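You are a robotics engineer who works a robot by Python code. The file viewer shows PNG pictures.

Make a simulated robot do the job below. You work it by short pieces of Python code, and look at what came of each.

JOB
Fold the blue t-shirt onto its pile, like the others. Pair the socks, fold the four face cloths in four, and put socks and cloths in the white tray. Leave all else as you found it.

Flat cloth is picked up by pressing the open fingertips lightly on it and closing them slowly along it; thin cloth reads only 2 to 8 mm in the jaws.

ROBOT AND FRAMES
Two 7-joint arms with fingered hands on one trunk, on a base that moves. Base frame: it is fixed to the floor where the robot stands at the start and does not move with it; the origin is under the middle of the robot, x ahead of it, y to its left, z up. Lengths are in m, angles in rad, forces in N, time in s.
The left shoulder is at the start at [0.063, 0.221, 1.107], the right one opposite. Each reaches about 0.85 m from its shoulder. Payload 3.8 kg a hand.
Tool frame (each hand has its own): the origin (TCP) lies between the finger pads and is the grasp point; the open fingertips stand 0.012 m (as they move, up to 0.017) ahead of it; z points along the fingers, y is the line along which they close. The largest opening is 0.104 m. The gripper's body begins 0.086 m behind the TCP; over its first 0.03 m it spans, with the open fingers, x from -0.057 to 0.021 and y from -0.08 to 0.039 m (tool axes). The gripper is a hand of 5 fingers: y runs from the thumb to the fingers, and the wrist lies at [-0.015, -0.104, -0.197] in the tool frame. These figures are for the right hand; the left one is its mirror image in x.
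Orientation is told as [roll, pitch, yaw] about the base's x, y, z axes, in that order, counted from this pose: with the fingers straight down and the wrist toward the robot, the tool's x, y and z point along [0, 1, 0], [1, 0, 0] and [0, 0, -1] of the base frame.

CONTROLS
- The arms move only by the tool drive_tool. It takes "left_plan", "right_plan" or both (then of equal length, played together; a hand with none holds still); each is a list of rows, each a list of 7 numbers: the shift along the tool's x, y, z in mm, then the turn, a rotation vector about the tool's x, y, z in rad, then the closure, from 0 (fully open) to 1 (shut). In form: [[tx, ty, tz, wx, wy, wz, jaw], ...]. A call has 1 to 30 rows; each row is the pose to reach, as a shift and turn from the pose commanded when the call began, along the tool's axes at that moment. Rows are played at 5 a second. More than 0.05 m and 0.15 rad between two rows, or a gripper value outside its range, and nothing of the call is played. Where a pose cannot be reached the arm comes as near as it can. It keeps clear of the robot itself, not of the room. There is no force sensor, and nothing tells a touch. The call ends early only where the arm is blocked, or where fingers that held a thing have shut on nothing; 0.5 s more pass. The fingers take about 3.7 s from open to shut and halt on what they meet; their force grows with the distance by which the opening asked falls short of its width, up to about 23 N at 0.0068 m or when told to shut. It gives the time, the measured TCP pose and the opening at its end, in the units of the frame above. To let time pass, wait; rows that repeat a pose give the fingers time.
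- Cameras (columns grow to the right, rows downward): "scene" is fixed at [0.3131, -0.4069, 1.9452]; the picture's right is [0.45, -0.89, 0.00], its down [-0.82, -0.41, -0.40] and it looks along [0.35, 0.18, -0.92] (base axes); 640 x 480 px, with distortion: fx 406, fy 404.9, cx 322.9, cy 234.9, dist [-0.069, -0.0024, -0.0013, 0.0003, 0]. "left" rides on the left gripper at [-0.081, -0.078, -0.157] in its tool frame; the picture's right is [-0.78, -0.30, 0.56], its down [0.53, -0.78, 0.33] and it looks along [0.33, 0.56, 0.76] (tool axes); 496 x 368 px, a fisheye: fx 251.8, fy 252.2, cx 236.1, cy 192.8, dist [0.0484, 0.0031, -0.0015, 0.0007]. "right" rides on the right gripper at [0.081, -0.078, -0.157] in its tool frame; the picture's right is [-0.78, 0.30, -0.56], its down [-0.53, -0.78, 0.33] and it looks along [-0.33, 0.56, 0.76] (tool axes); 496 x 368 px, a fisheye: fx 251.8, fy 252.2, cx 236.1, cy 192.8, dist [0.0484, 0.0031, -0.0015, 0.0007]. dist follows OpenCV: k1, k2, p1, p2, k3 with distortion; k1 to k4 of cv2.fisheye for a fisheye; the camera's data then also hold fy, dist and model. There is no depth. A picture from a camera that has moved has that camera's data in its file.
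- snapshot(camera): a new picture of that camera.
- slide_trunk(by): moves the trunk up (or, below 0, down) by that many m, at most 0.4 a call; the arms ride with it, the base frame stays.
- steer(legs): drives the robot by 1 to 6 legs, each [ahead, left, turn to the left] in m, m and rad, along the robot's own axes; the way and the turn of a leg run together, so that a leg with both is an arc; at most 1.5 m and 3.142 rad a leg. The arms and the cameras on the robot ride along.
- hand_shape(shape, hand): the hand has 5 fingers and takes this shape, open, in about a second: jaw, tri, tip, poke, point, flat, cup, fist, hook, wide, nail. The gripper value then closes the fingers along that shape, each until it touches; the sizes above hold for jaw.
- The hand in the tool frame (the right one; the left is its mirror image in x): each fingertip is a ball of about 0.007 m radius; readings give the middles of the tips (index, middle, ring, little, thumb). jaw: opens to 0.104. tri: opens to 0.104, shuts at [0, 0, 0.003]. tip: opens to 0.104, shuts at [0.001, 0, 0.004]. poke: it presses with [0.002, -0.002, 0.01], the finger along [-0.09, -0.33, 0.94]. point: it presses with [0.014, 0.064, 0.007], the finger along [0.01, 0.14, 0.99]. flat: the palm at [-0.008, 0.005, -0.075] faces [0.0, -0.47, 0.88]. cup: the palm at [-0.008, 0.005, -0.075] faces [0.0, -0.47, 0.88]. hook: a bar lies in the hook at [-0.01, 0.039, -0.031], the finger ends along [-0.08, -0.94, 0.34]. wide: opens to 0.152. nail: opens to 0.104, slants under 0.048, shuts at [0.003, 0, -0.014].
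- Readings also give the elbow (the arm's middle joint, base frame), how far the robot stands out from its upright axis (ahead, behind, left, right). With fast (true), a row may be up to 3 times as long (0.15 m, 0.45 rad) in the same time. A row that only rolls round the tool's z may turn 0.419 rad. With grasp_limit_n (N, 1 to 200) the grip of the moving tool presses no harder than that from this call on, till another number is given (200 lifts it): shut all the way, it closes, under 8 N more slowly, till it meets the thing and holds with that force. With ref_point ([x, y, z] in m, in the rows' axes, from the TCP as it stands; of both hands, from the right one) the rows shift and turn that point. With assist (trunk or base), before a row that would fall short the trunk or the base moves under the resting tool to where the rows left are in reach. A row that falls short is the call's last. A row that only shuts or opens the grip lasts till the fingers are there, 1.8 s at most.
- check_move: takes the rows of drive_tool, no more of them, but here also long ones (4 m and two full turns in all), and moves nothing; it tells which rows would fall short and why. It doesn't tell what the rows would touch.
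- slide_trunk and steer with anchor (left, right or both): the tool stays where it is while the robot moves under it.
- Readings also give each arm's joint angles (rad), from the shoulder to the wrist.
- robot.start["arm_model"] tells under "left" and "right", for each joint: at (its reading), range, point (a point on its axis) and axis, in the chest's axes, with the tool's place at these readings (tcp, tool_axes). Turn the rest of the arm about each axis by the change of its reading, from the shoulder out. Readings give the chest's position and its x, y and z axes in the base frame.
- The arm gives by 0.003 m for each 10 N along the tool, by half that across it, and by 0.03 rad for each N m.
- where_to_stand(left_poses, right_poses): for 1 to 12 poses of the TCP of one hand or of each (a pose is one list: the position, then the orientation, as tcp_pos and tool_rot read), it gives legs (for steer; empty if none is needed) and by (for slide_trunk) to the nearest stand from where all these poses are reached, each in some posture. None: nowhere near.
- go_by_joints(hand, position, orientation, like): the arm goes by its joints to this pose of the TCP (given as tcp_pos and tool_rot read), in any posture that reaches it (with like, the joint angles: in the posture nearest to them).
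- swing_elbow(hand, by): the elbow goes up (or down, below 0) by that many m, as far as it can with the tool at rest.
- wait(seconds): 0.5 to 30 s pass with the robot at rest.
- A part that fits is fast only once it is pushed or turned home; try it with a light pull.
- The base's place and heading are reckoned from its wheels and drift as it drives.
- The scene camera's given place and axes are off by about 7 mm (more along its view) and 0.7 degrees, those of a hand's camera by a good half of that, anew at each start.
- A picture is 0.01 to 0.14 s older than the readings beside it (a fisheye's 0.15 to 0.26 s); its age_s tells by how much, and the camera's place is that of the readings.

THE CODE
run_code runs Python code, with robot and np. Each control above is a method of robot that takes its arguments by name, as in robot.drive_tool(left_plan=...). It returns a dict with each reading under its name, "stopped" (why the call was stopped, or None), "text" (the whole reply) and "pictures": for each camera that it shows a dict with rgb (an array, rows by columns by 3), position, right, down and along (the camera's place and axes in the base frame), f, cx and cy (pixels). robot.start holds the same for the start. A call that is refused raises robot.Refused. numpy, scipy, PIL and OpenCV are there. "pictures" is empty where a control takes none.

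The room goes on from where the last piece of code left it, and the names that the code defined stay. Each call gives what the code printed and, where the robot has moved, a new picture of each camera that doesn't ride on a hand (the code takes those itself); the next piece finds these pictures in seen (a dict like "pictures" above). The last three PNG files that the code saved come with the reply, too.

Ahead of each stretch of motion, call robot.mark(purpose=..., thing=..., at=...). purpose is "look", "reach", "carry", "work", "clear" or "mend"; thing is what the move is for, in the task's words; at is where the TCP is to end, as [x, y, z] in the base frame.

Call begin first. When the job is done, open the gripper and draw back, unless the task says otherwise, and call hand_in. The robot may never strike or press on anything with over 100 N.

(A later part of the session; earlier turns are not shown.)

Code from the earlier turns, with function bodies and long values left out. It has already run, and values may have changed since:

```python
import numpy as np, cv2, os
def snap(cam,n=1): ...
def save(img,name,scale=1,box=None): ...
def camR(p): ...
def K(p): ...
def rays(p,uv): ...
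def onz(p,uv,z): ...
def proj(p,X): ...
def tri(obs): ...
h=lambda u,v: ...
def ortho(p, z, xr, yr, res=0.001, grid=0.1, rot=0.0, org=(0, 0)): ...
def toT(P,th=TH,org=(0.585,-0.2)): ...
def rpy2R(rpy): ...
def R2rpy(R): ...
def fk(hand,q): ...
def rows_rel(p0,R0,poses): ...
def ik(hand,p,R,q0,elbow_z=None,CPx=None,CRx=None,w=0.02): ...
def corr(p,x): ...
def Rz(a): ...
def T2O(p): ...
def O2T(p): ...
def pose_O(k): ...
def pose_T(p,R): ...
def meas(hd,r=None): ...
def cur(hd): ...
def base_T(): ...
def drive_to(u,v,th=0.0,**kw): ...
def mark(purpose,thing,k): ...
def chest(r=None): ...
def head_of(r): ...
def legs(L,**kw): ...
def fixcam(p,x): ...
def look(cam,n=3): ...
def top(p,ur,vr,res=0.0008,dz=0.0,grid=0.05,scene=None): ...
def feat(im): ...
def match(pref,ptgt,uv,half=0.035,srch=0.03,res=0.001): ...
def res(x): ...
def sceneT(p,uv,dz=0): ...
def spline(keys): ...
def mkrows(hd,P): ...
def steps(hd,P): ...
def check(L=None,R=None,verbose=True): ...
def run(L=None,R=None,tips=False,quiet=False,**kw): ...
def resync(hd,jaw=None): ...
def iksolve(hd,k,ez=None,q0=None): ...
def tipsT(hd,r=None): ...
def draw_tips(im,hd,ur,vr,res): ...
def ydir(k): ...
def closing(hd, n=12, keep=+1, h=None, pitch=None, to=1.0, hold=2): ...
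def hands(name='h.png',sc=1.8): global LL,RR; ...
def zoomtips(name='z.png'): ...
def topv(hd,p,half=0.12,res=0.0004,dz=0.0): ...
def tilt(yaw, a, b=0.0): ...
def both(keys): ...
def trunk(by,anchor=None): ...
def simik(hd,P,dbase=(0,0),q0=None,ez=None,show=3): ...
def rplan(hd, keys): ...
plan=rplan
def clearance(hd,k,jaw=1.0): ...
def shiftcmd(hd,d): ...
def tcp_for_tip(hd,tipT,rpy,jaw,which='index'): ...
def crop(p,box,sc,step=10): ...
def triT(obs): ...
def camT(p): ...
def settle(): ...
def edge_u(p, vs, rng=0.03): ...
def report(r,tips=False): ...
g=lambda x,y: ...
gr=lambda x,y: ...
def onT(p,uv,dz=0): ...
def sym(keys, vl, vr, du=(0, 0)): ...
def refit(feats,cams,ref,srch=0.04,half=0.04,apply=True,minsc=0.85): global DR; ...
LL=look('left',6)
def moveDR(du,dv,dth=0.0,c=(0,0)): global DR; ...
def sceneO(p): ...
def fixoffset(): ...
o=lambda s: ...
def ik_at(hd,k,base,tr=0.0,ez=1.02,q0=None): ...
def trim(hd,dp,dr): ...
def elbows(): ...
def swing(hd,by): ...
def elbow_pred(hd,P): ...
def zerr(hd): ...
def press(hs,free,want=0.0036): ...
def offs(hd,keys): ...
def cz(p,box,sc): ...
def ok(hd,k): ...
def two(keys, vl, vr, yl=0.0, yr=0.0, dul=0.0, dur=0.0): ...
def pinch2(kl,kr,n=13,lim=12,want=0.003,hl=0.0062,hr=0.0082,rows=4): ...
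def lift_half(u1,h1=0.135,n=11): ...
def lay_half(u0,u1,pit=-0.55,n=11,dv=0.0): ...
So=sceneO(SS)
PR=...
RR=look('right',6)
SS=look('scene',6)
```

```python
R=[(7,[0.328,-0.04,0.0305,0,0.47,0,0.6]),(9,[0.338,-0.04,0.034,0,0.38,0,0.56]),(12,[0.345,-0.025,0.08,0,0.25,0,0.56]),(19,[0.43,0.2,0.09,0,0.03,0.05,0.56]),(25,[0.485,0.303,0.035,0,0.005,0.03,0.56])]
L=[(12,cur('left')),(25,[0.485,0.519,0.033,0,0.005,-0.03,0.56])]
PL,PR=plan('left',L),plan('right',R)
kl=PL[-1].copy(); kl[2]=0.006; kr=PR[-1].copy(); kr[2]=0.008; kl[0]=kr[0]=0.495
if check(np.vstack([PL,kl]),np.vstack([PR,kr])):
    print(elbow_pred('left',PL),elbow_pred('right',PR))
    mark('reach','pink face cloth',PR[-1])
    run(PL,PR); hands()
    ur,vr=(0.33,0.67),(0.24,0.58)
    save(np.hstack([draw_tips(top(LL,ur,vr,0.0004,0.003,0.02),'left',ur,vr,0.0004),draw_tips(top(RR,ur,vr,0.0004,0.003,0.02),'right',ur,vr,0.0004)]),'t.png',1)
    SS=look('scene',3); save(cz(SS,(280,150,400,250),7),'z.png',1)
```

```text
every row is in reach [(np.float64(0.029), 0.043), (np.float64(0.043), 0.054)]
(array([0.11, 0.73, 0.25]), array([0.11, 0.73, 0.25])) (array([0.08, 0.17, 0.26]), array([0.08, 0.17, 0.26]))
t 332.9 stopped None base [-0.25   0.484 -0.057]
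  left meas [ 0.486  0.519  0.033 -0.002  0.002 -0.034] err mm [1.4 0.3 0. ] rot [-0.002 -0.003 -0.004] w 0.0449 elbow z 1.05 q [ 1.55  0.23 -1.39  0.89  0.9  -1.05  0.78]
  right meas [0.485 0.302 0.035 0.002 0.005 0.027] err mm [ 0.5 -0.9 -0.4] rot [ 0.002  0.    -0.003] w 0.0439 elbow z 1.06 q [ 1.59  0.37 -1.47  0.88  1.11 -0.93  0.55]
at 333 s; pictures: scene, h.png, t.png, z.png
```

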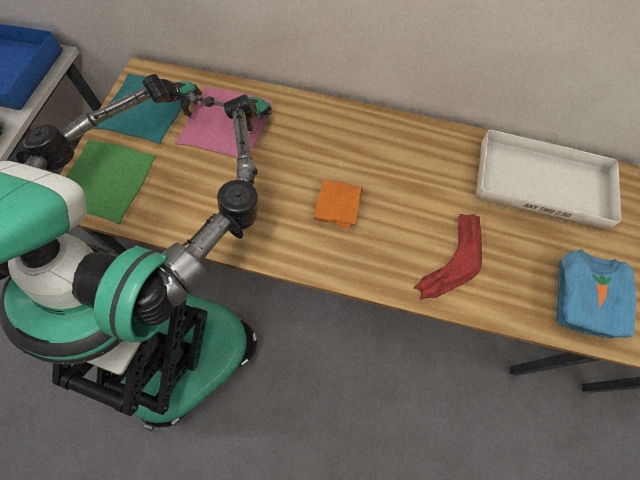

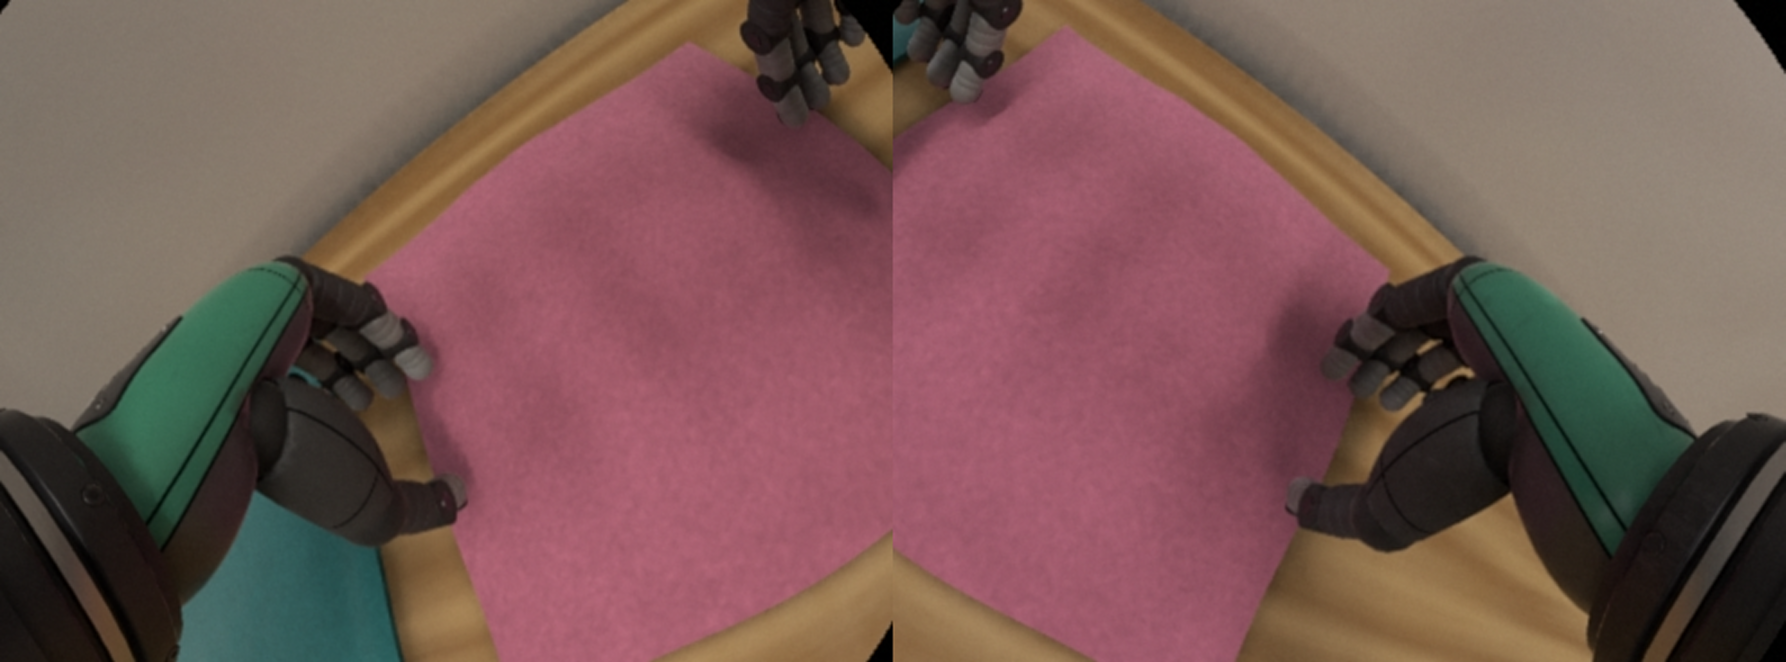

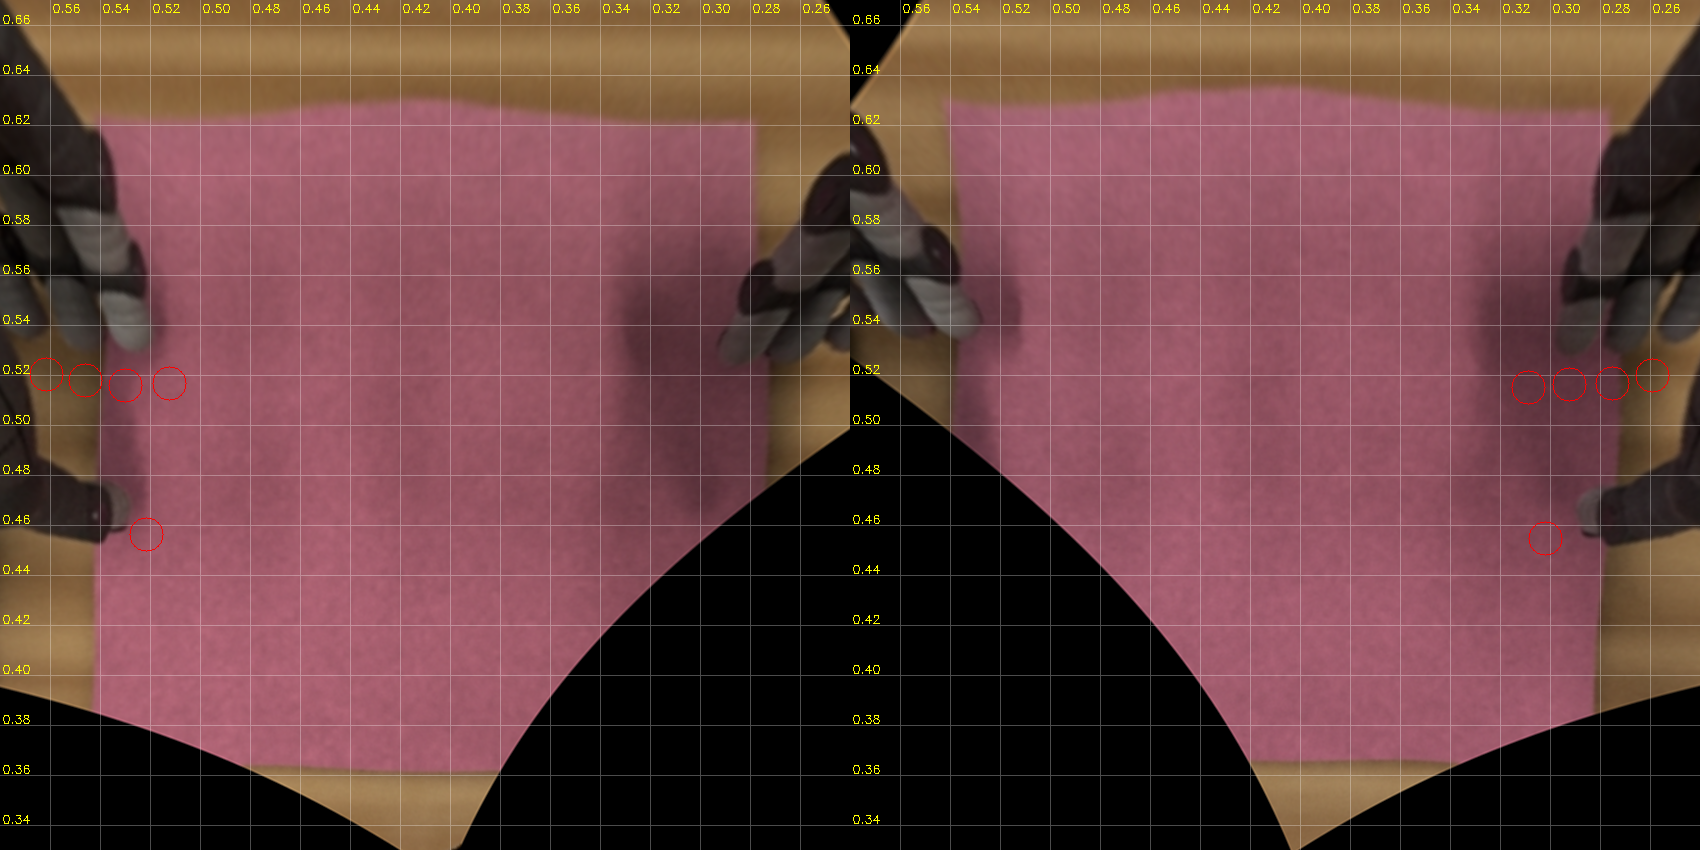

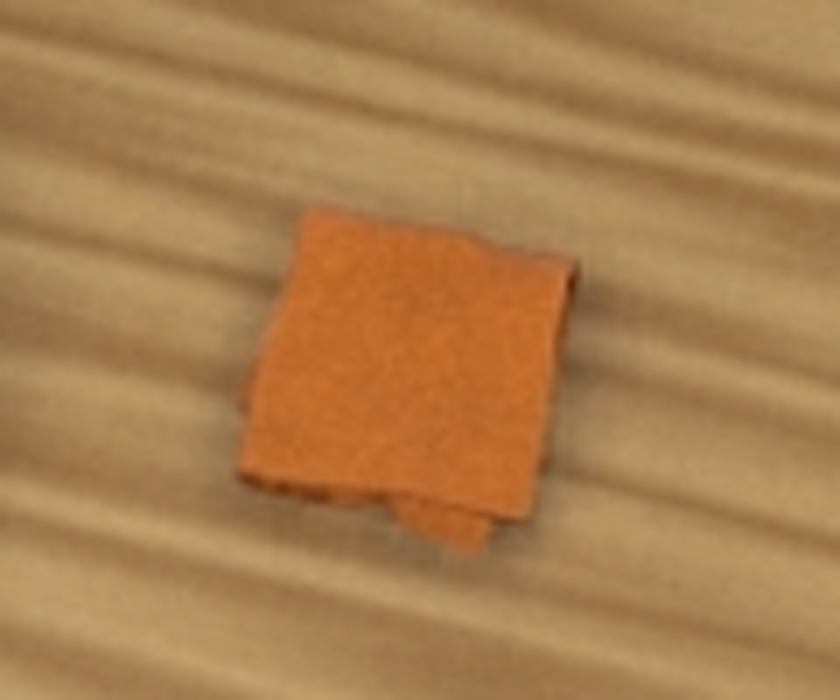

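```python
mark('reach','pink face cloth',[0.49,0.518,0.008])
pinch2([0.489,0.518,0,0,0.005,-0.03,0.56],[0.492,0.299,0,0,0.005,0.03,0.56])
hands()
```

```text
{'left': (array([0.49 , 0.518, 0.008]), np.float64(0.0021)), 'right': (array([0.492, 0.299, 0.014]), np.float64(0.0066))}
pressed {'left': (np.float64(0.0083), np.float64(0.0021)), 'right': (np.float64(0.0144), np.float64(0.0066))}
t 338.7 stopped None base [-0.25   0.484 -0.057]
  left meas [ 0.49   0.518  0.008 -0.002 -0.002 -0.034] err mm [1.5 0.4 2. ] rot [-0.002 -0.007 -0.004] w 0.0106 elbow z 1.04 q [ 1.51  0.2  -1.4   0.81  0.88 -0.99  0.77]
    tips [[-0.006, 0.0117, 0.0035], [0.0115, 0.0118, 0.0041], [0.0268, 0.0076, 0.0006], [0.0436, 0.0092, -0.0114], [-0.001, -0.0058, 0.0013]]
  right meas [ 0.493  0.299  0.014  0.002 -0.005  0.027] err mm [1.2 0.3 5.3] rot [ 0.002 -0.01  -0.003] w 0.0136 elbow z 1.05 q [ 1.55  0.32 -1.46  0.78  1.11 -0.87  0.5 ]
    tips [[0.0068, 0.0128, 0.003], [-0.0109, 0.0136, 0.0025], [-0.0281, 0.0101, 0.0016], [-0.0428, 0.0118, -0.0121], [0.0006, -0.0054, 0.0001]]
at 339 s; pictures: scene, h.png
```

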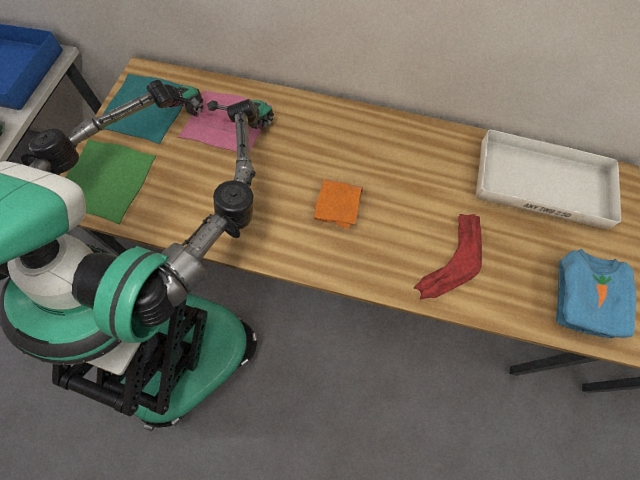

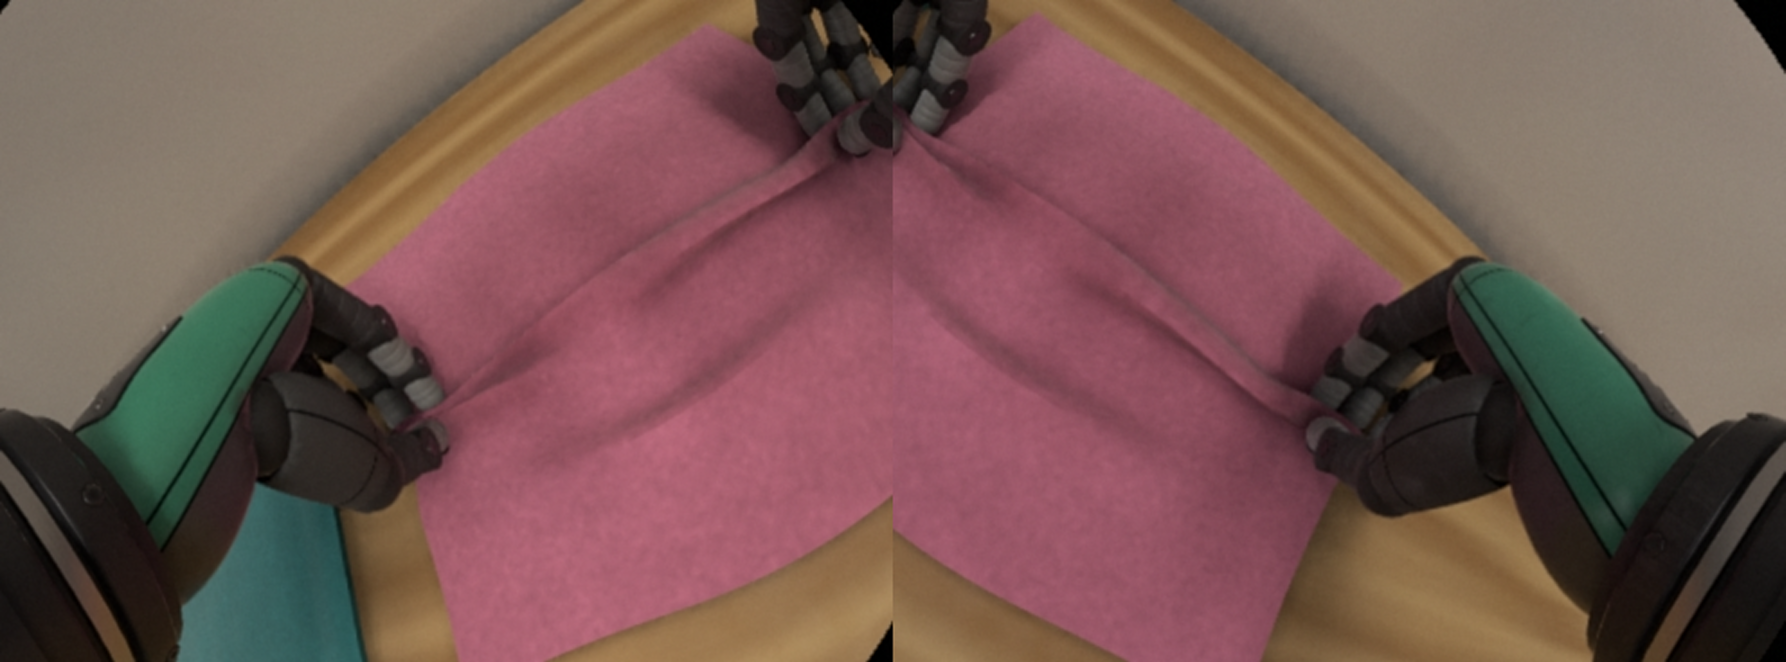

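```python
def half_fold(u_top,u1,dv=0.0,pit=-0.55):
    out=[]
    for hd in ('left','right'):
        k=cur(hd); dz=0.0 if hd=='left' else 0.002; yw=-0.03 if hd=='left' else 0.03
        f=lambda u,z,p,s:[u,k[1]+dv*s,z+dz]+tilt(yw,-p)+[1]
        a=k.copy(); a[2]+=0.007
        out.append([(2,a),(8,f(k[0]+0.35*(u_top-k[0]),0.095,0,0.25)),(12,f(u_top,0.135,-0.1,0.9)),(16,f(u1+0.10,0.103,-0.22,1)),(21,f(u1+0.042,0.05,pit*0.75,1)),(25,f(u1,0.0135,pit,1))])
    return plan('left',out[0]),plan('right',out[1])
PL,PR=half_fold(0.40,0.22)
if check(PL,PR):
    print(elbow_pred('left',PL),elbow_pred('right',PR))
    mark('work','pink face cloth',PL[-1])
    run(PL,PR); hands()
```

```text
every row is in reach [(np.float64(0.024), 0.045), (np.float64(0.024), 0.045)]
(array([0.04, 0.86, 0.19]), array([0.04, 0.86, 0.19])) (array([-0.1 , -0.01,  0.23]), array([-0.1 , -0.01,  0.23]))
t 344.1 stopped None base [-0.25   0.484 -0.057]
  left meas [ 0.221  0.518  0.013  0.021 -0.553 -0.036] err mm [ 1.2  0.5 -0.5] rot [ 0.002 -0.003  0.   ] w 0.0093 elbow z 1.0 q [ 1.34  0.7  -1.82  2.27 -0.2  -1.63  1.76]
  right meas [ 0.22   0.299  0.016 -0.019 -0.546  0.031] err mm [0.3 0.1 0.5] rot [-0.001  0.004 -0.005] w 0.008 elbow z 1.03 q [ 1.23  1.19 -1.69  2.39 -0.29 -1.16  1.68]
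at 344 s; pictures: scene, h.png
```

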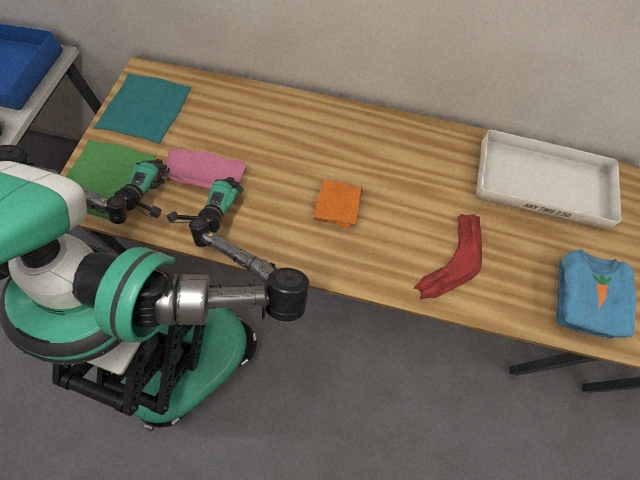

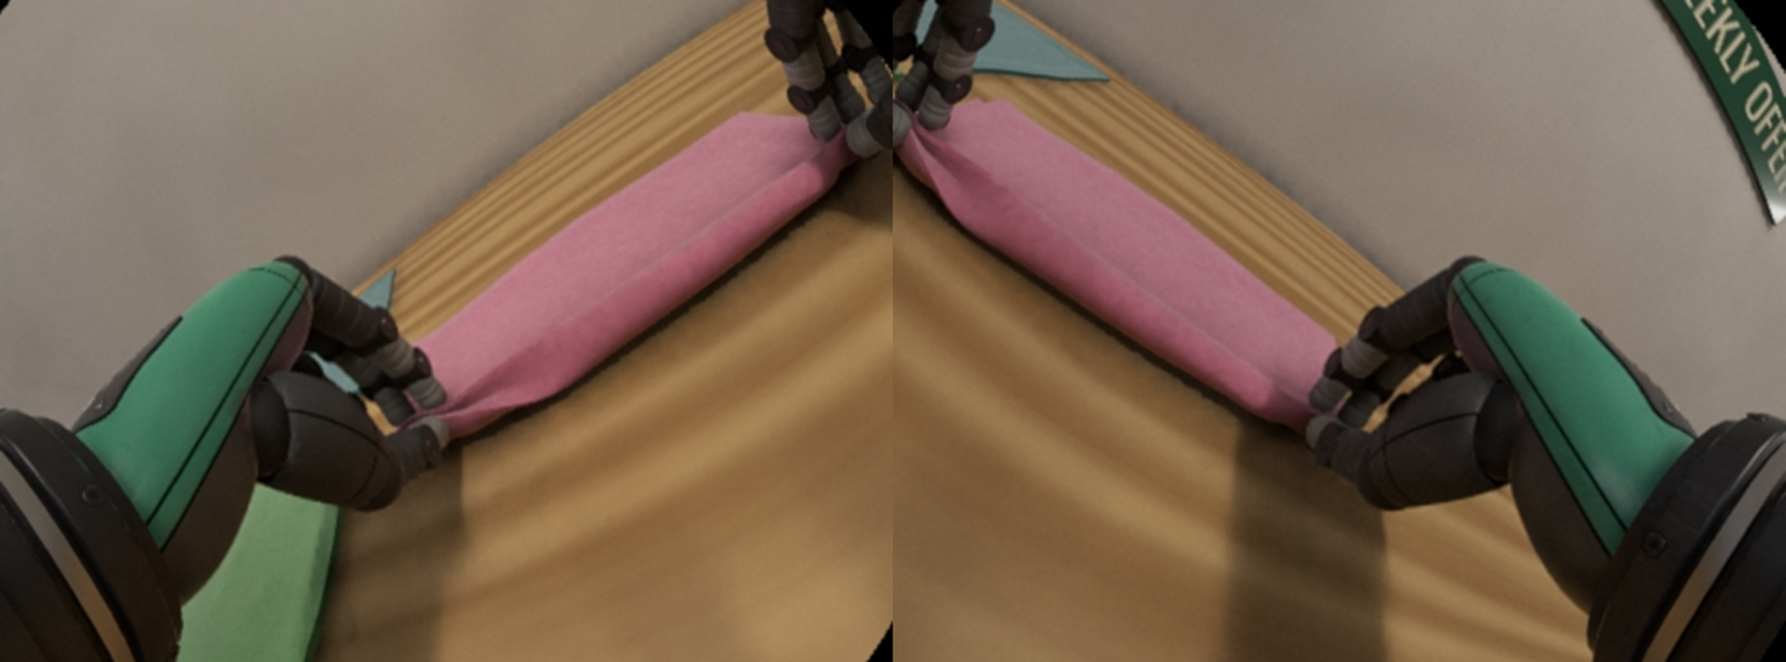

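```python
SS=look('scene',6)
save(top(SS,(0.14,0.42),(0.22,0.6),0.0004,0.006,0.02),'t.png',1)
zoomtips()
```

```text
at 344 s; pictures: t.png, z.png
```

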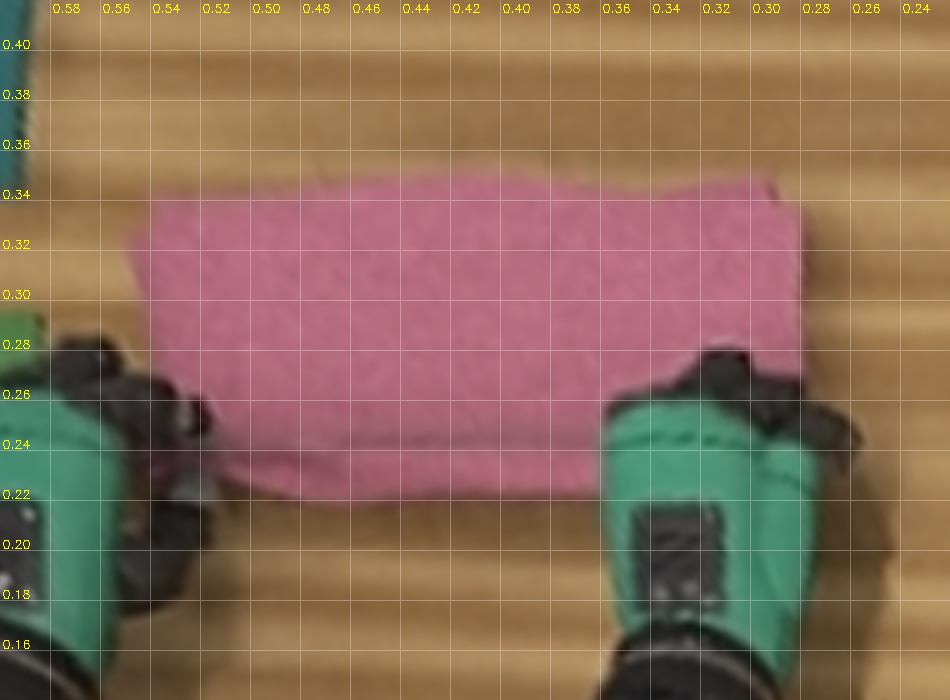

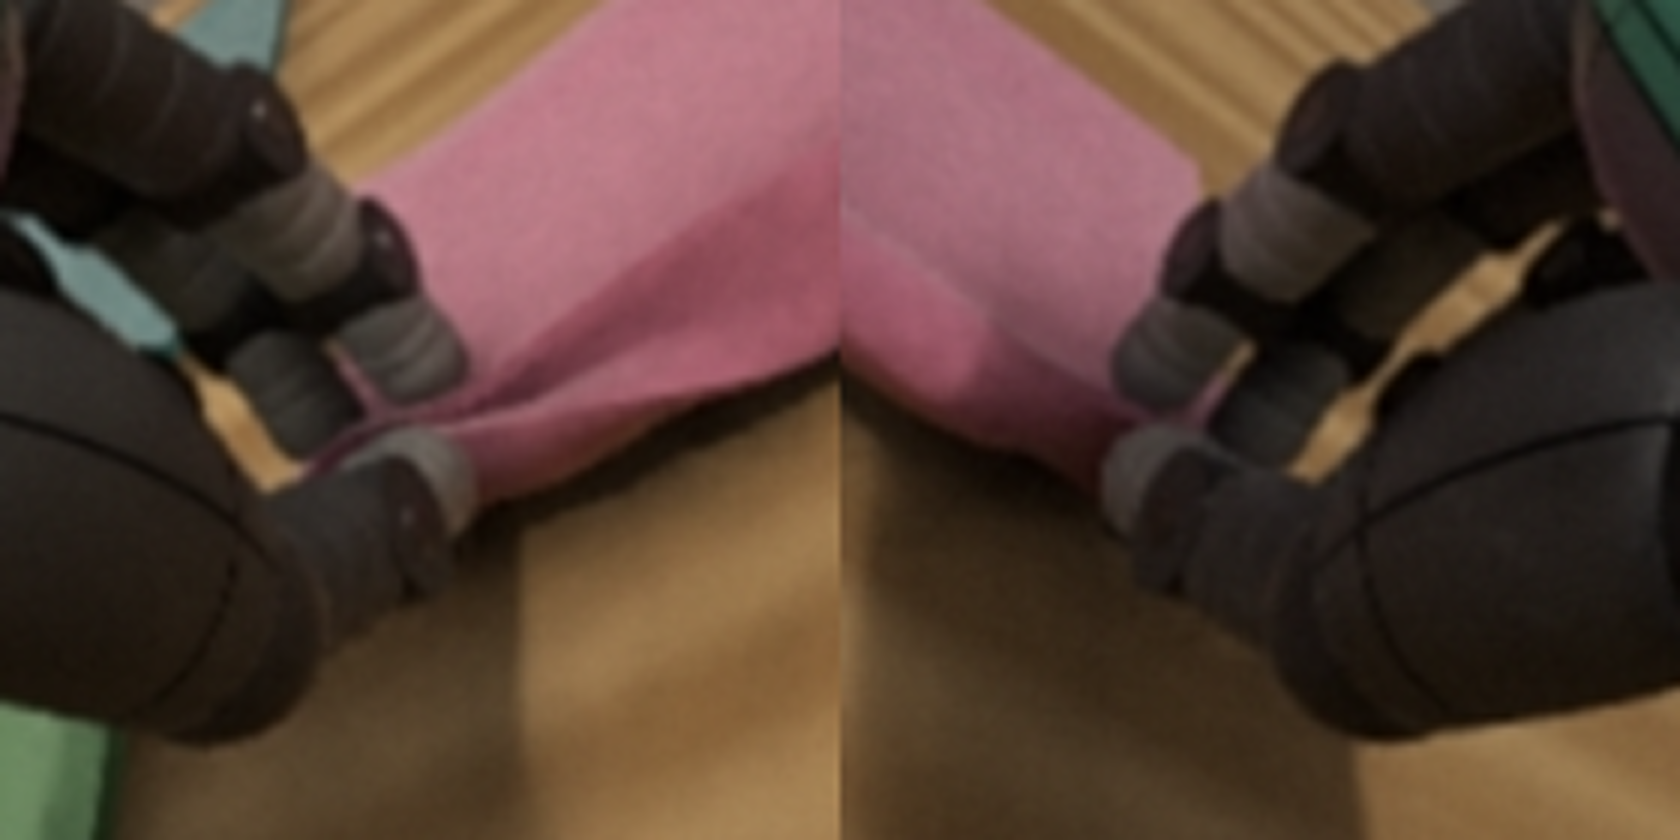

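```python
kl,kr=cur('left'),cur('right')
L=[(6,[0.213,kl[1],0.0225]+tilt(-0.03,0.55)+[0.68]),(10,[0.203,kl[1]+0.01,0.065]+tilt(-0.1,0.3)+[0.6]),(16,[0.21,0.62,0.10]+tilt(-0.5,0.05)+[0.56]),(22,[0.22,0.65,0.10]+tilt(-0.7,0.0)+[0.56])]
R=[(6,[0.214,kr[1],0.0245]+tilt(0.05,0.55)+[0.68]),(10,[0.21,kr[1]-0.002,0.065]+tilt(0.25,0.3)+[0.55]),(16,[0.25,0.365,0.075]+tilt(1.0,0.1)+[0.46]),(22,[0.278,0.412,0.04,0,0.005,1.57,0.46])]
PL,PR=plan('left',L),plan('right',R)
k=PR[-1].copy(); k[2]=0.01
if check(np.vstack([PL,PL[-1]]),np.vstack([PR,k])):
    mark('reach','pink face cloth',PR[-1])
    run(PL,PR); hands()
    ur,vr=(0.14,0.42),(0.24,0.58)
    save(np.hstack([top(LL,ur,vr,0.0004,0.005,0.02),draw_tips(top(RR,ur,vr,0.0004,0.005,0.02),'right',ur,vr,0.0004)]),'t.png',1)
```

```text
every row is in reach [(np.float64(0.021), 0.089), (np.float64(0.03), 0.142)]
t 349.0 stopped None base [-0.25   0.484 -0.057]
  left meas [ 0.222  0.651  0.1    0.002 -0.005 -0.697] err mm [2.2 0.5 0. ] rot [-0.002 -0.005  0.003] w 0.0441 elbow z 1.1 q [ 1.61  1.35 -1.43  2.23  1.37 -0.96  0.29]
  right meas [0.278 0.412 0.04  0.002 0.004 1.568] err mm [ 0.4 -0.1  0. ] rot [ 0.001  0.002 -0.002] w 0.0547 elbow z 1.07 q [ 1.61  0.64 -1.55  1.48  1.96 -1.06 -0.93]
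at 349 s; pictures: scene, h.png, t.png
```

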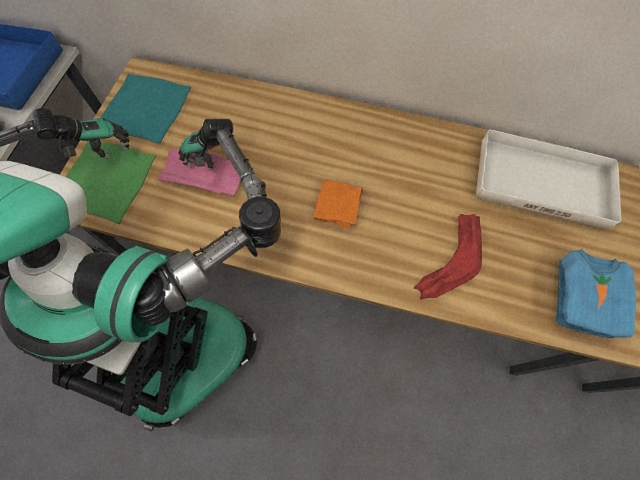

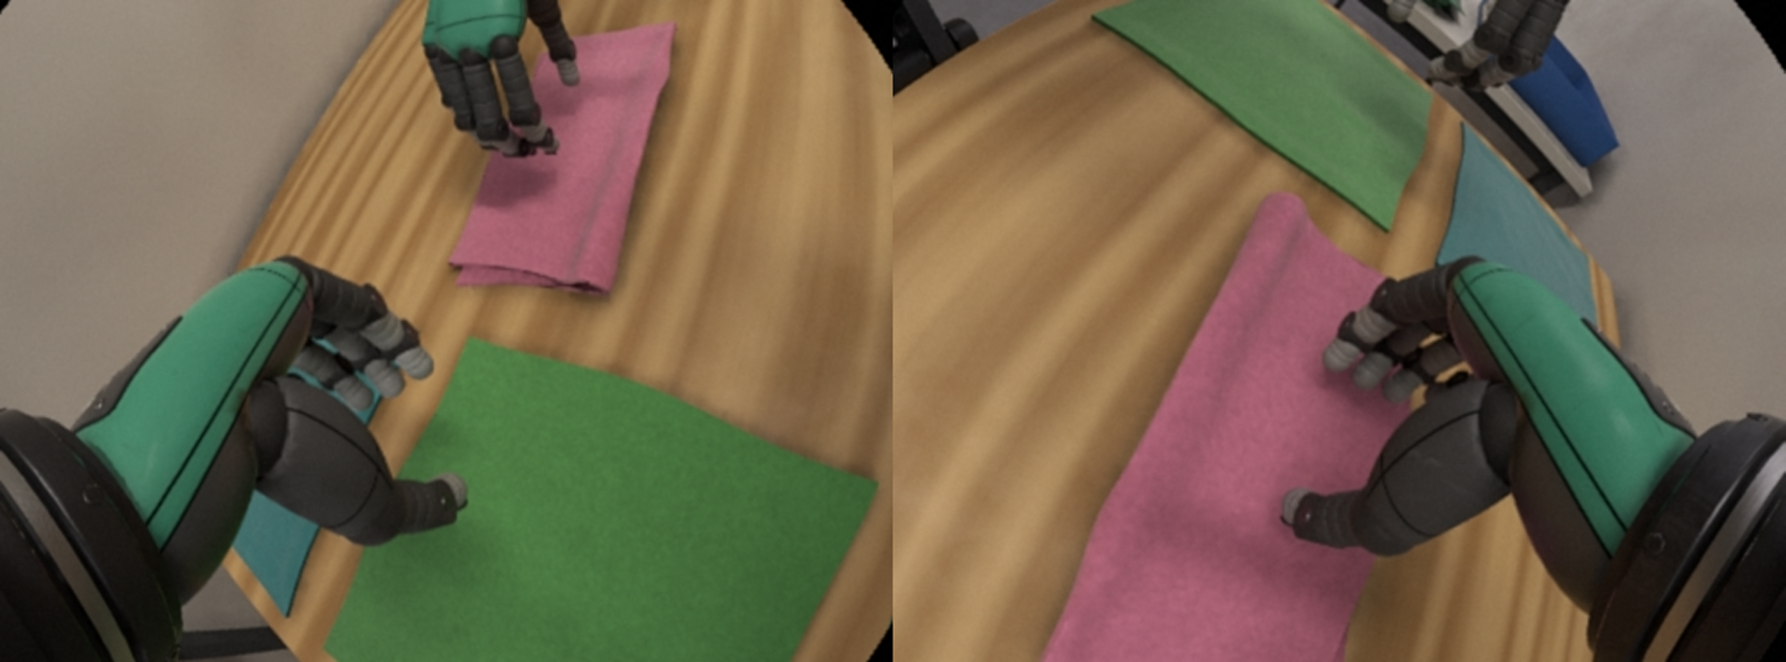

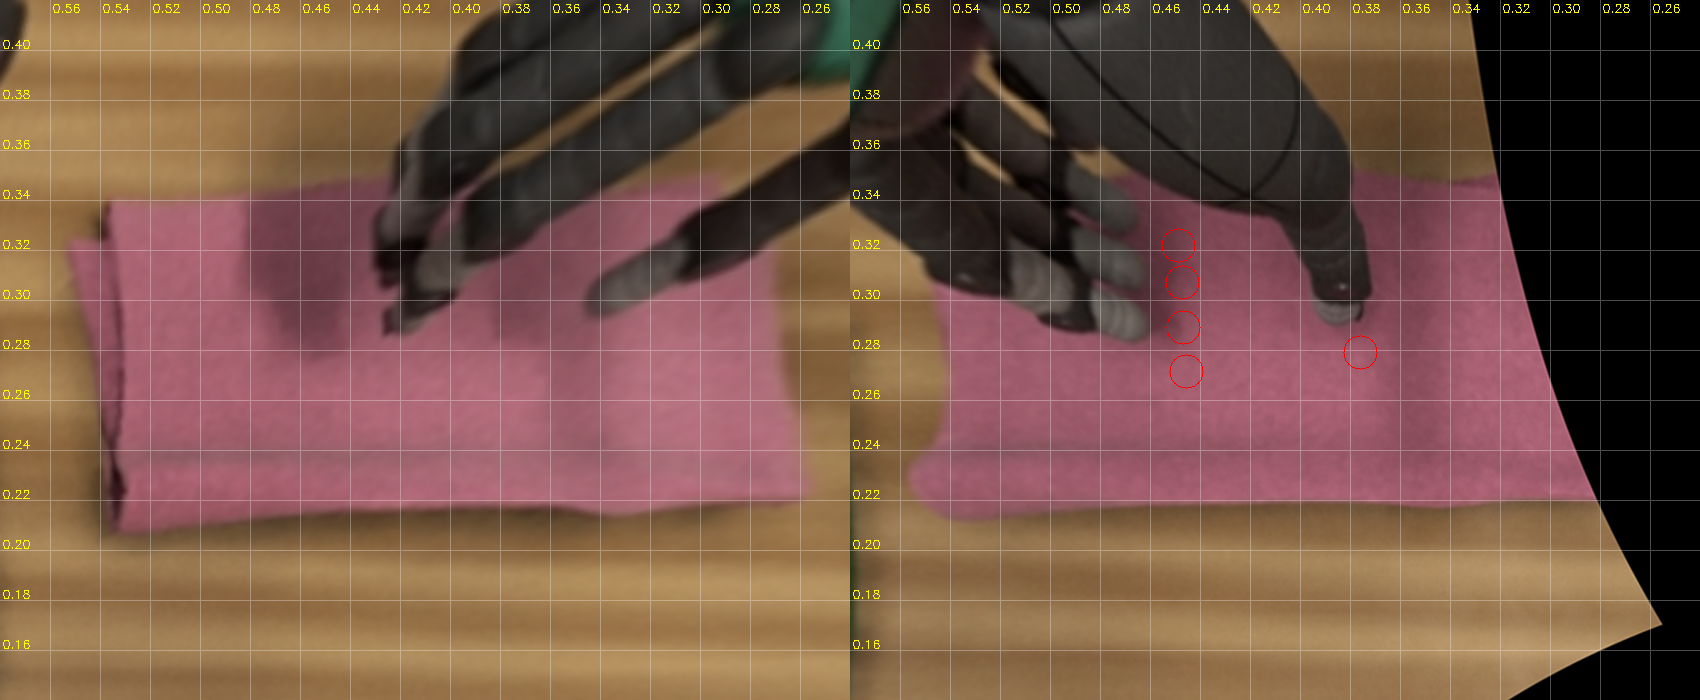

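```python
free={'right':zerr('right')}
k=cur('right'); k[:3]=[0.275,0.409,0.0115]; k1=k.copy(); k1[2]=0.022
run(None,plan('right',[(2,k1),(5,k)]),quiet=True)
print(meas('right'),zerr('right'))
press(['right'],free,0.004)
run(None,closing('right',15,0),tips=True,grasp_limit_n=14)
hands()
```

```text
[ 0.275  0.409  0.015 -0.002  0.     1.566] 0.0035005610710315826
pressed {'right': (np.float64(0.015), np.float64(0.0035))}
t 355.3 stopped None base [-0.25   0.484 -0.057]
  left meas [ 0.221  0.651  0.099  0.004 -0.005 -0.697] err mm [ 1.3  0.9 -0.6] rot [-0.    -0.006  0.003] w 0.0441 elbow z 1.1 q [ 1.61  1.36 -1.43  2.24  1.36 -0.96  0.29]
    tips [[-0.0071, 0.0289, 0.0041], [0.0112, 0.0307, 0.0041], [0.0276, 0.0307, -0.0001], [0.0432, 0.0319, -0.0126], [-0.0012, -0.0298, 0.0026]]
  right meas [ 0.276  0.41   0.015 -0.002 -0.002  1.566] err mm [0.6 1.4 3.6] rot [ 0.007 -0.002 -0.004] w 0.0126 elbow z 1.06 q [ 1.56  0.64 -1.55  1.47  1.94 -1.03 -0.96]
    tips [[0.0059, 0.013, 0.0034], [-0.0108, 0.0127, 0.0044], [-0.0283, 0.0088, -0.0002], [-0.0424, 0.0115, -0.0124], [0.0012, -0.0064, 0.0011]]
at 355 s; pictures: scene, h.png
```

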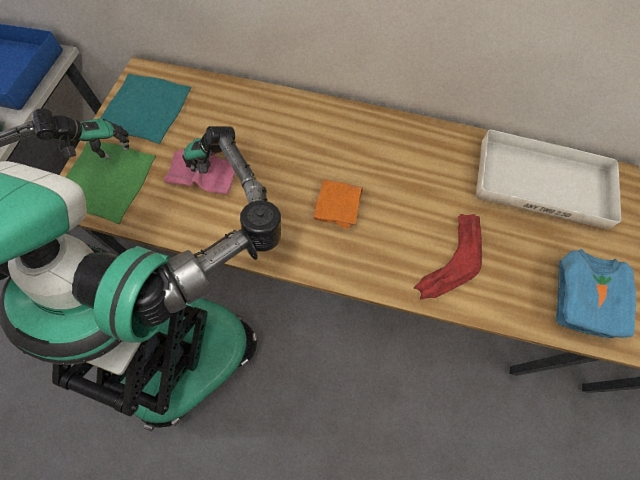

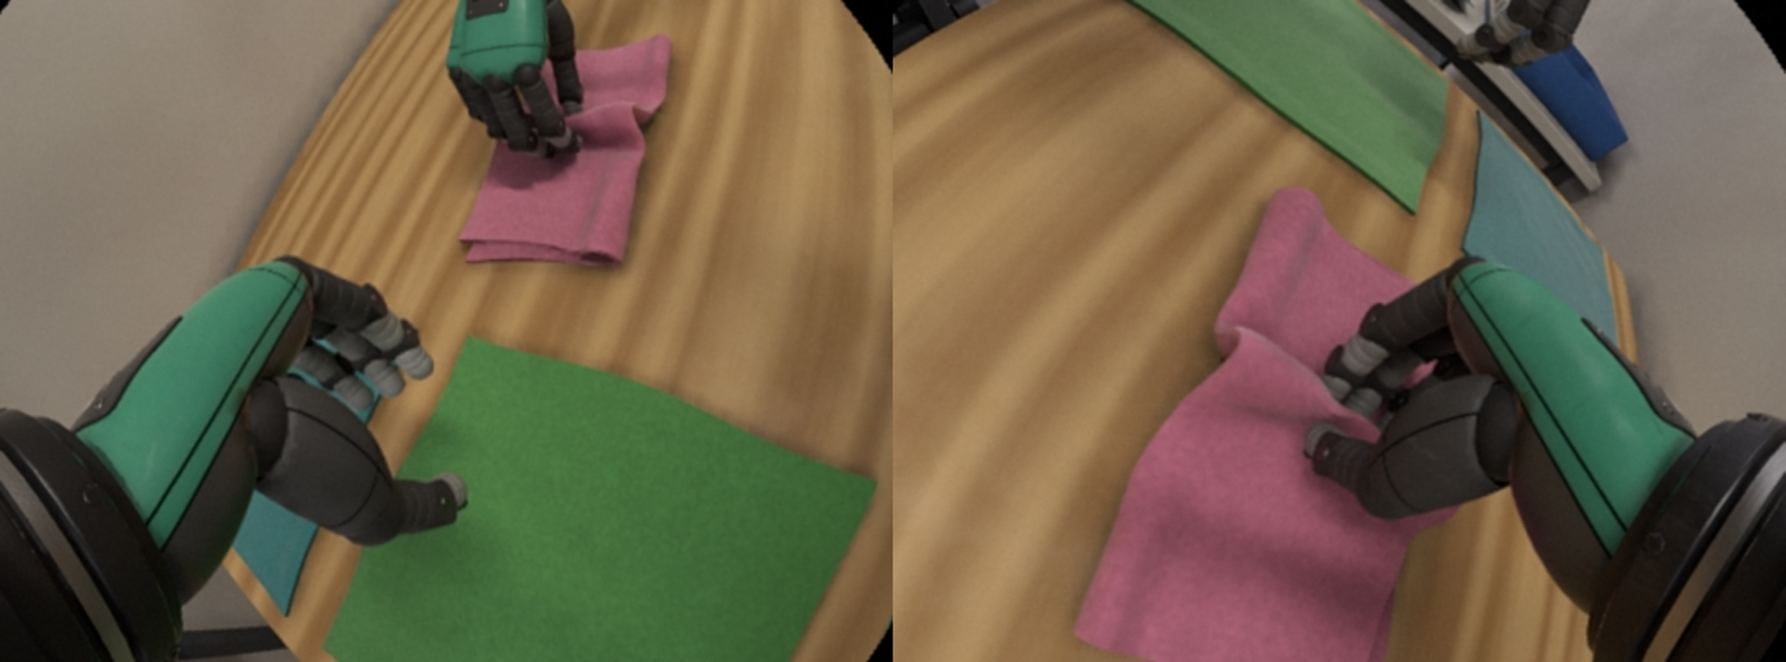

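```python
k=cur('right'); a=k.copy(); a[2]+=0.008
PR=plan('right',[(2,a),(9,[0.27,0.40,0.12,0,0,1.5,1]),(16,[0.235,0.30,0.142]+tilt(0.75,0.0)+[1]),(24,[0.19,0.2,0.14]+tilt(0.0,0.0)+[1])])
if check(None,PR):
    mark('work','pink face cloth',PR[-1])
    run(None,PR); hands(); SS=look('scene',3); save(cz(SS,(190,110,350,250),5),'z.png',1)
```

```text
every row is in reach [(np.float64(0.019), 0.136)]
t 360.6 stopped None base [-0.25   0.484 -0.057]
  left meas [ 0.222  0.651  0.099  0.004 -0.005 -0.697] err mm [ 1.7  0.6 -0.8] rot [-0.    -0.006  0.003] w 0.0441 elbow z 1.1 q [ 1.6   1.35 -1.43  2.24  1.36 -0.96  0.29]
  right meas [ 0.19   0.2    0.14   0.004 -0.002  0.001] err mm [ 0.2 -0.4  0. ] rot [ 0.004 -0.002  0.001] w 0.0101 elbow z 1.11 q [ 1.88  1.49 -1.57  2.35  1.18 -1.2   0.88]
at 361 s; pictures: scene, h.png, z.png
```

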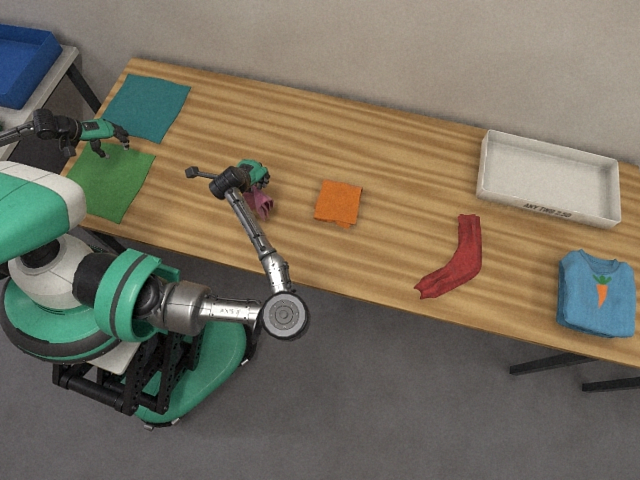

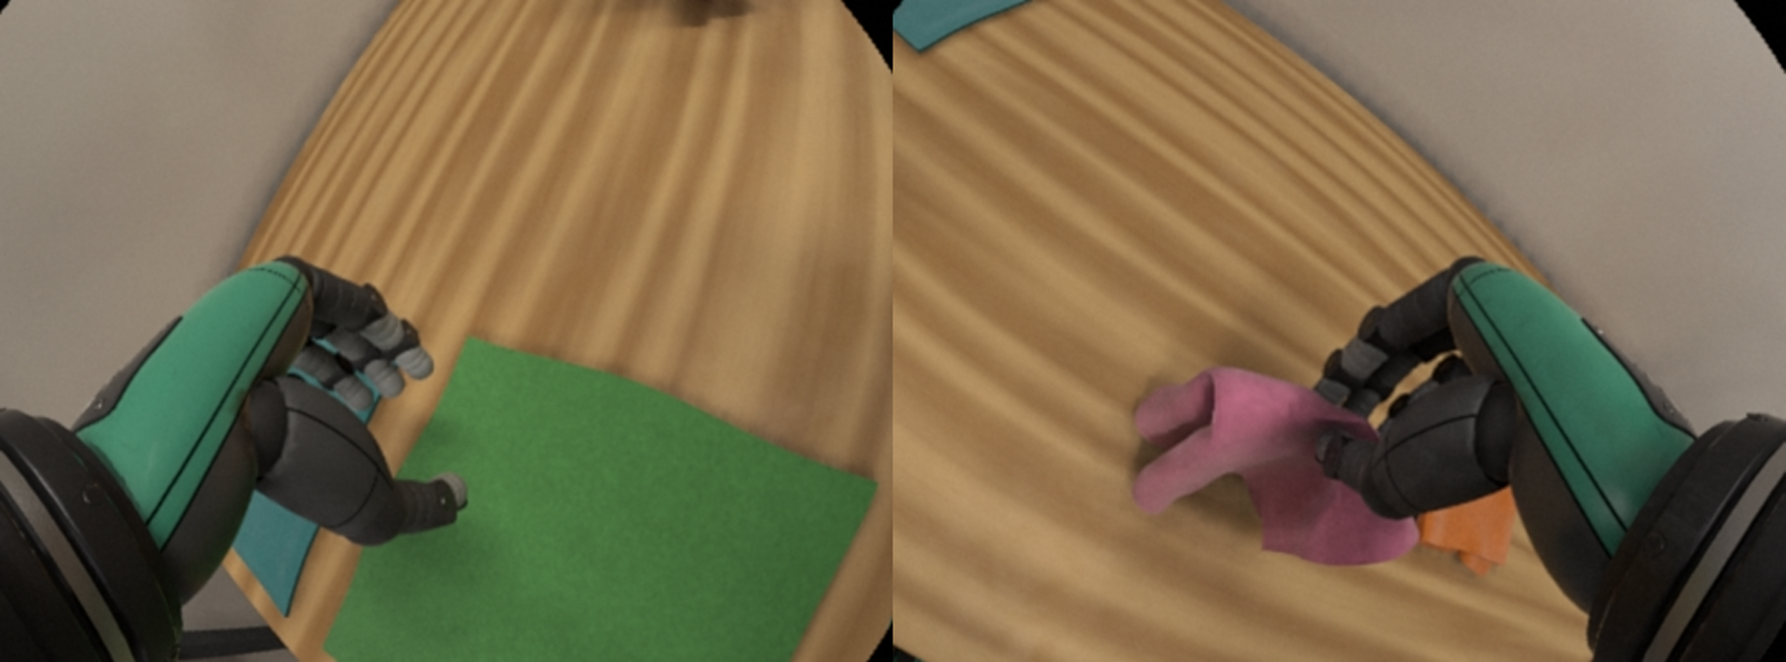

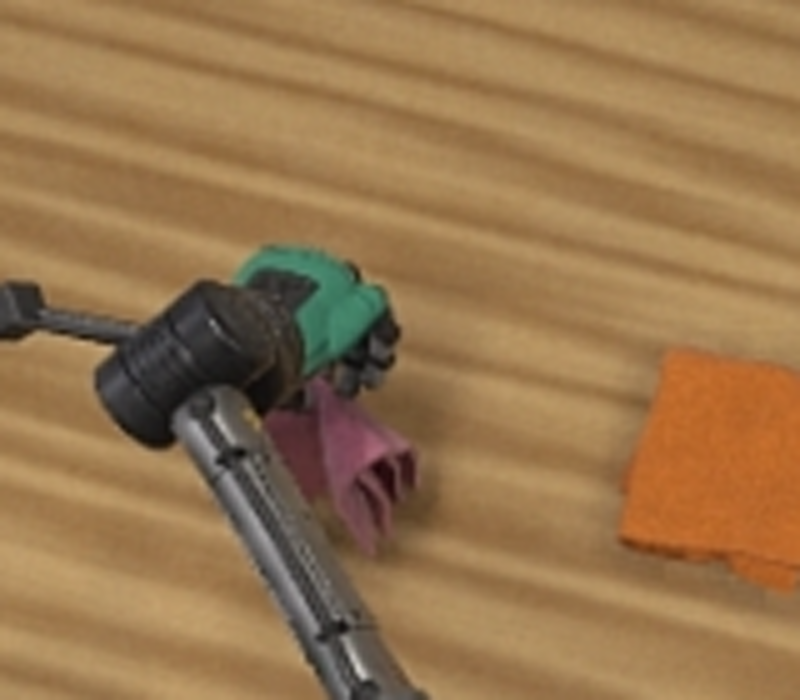

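```python
PR=plan('right',[(2,[0.205,0.2,0.124,0,0.08,0,1]),(7,[0.275,0.2,0.092,0,0.3,0,1]),(12,[0.33,0.2,0.048,0,0.48,0,1]),(16,[0.36,0.2,0.019,0,0.55,0,1])])
if check(None,PR):
    mark('work','pink face cloth',PR[-1])
    run(None,PR); hands(); SS=look('scene',6)
    ur,vr=(0.2,0.44),(0.09,0.32)
    save(np.hstack([draw_tips(top(RR,ur,vr,0.0003,0.01,0.02),'right',ur,vr,0.0003),top(SS,ur,vr,0.0003,0.01,0.02)]),'t.png',1)
```

```text
every row is in reach [(np.float64(0.017), 0.05)]
t 364.6 stopped None base [-0.25   0.484 -0.057]
  left meas [ 0.222  0.651  0.099  0.004 -0.005 -0.697] err mm [ 1.7  0.6 -0.7] rot [-0.    -0.006  0.003] w 0.0441 elbow z 1.1 q [ 1.61  1.35 -1.43  2.24  1.36 -0.96  0.29]
  right meas [ 0.36   0.2    0.019  0.002  0.548 -0.001] err mm [-0.2 -0.4  0.3] rot [ 0.002 -0.002 -0.002] w 0.0098 elbow z 1.09 q [ 1.7   0.57 -1.68  0.94  1.59 -1.34  0.32]
at 365 s; pictures: scene, h.png, t.png
```

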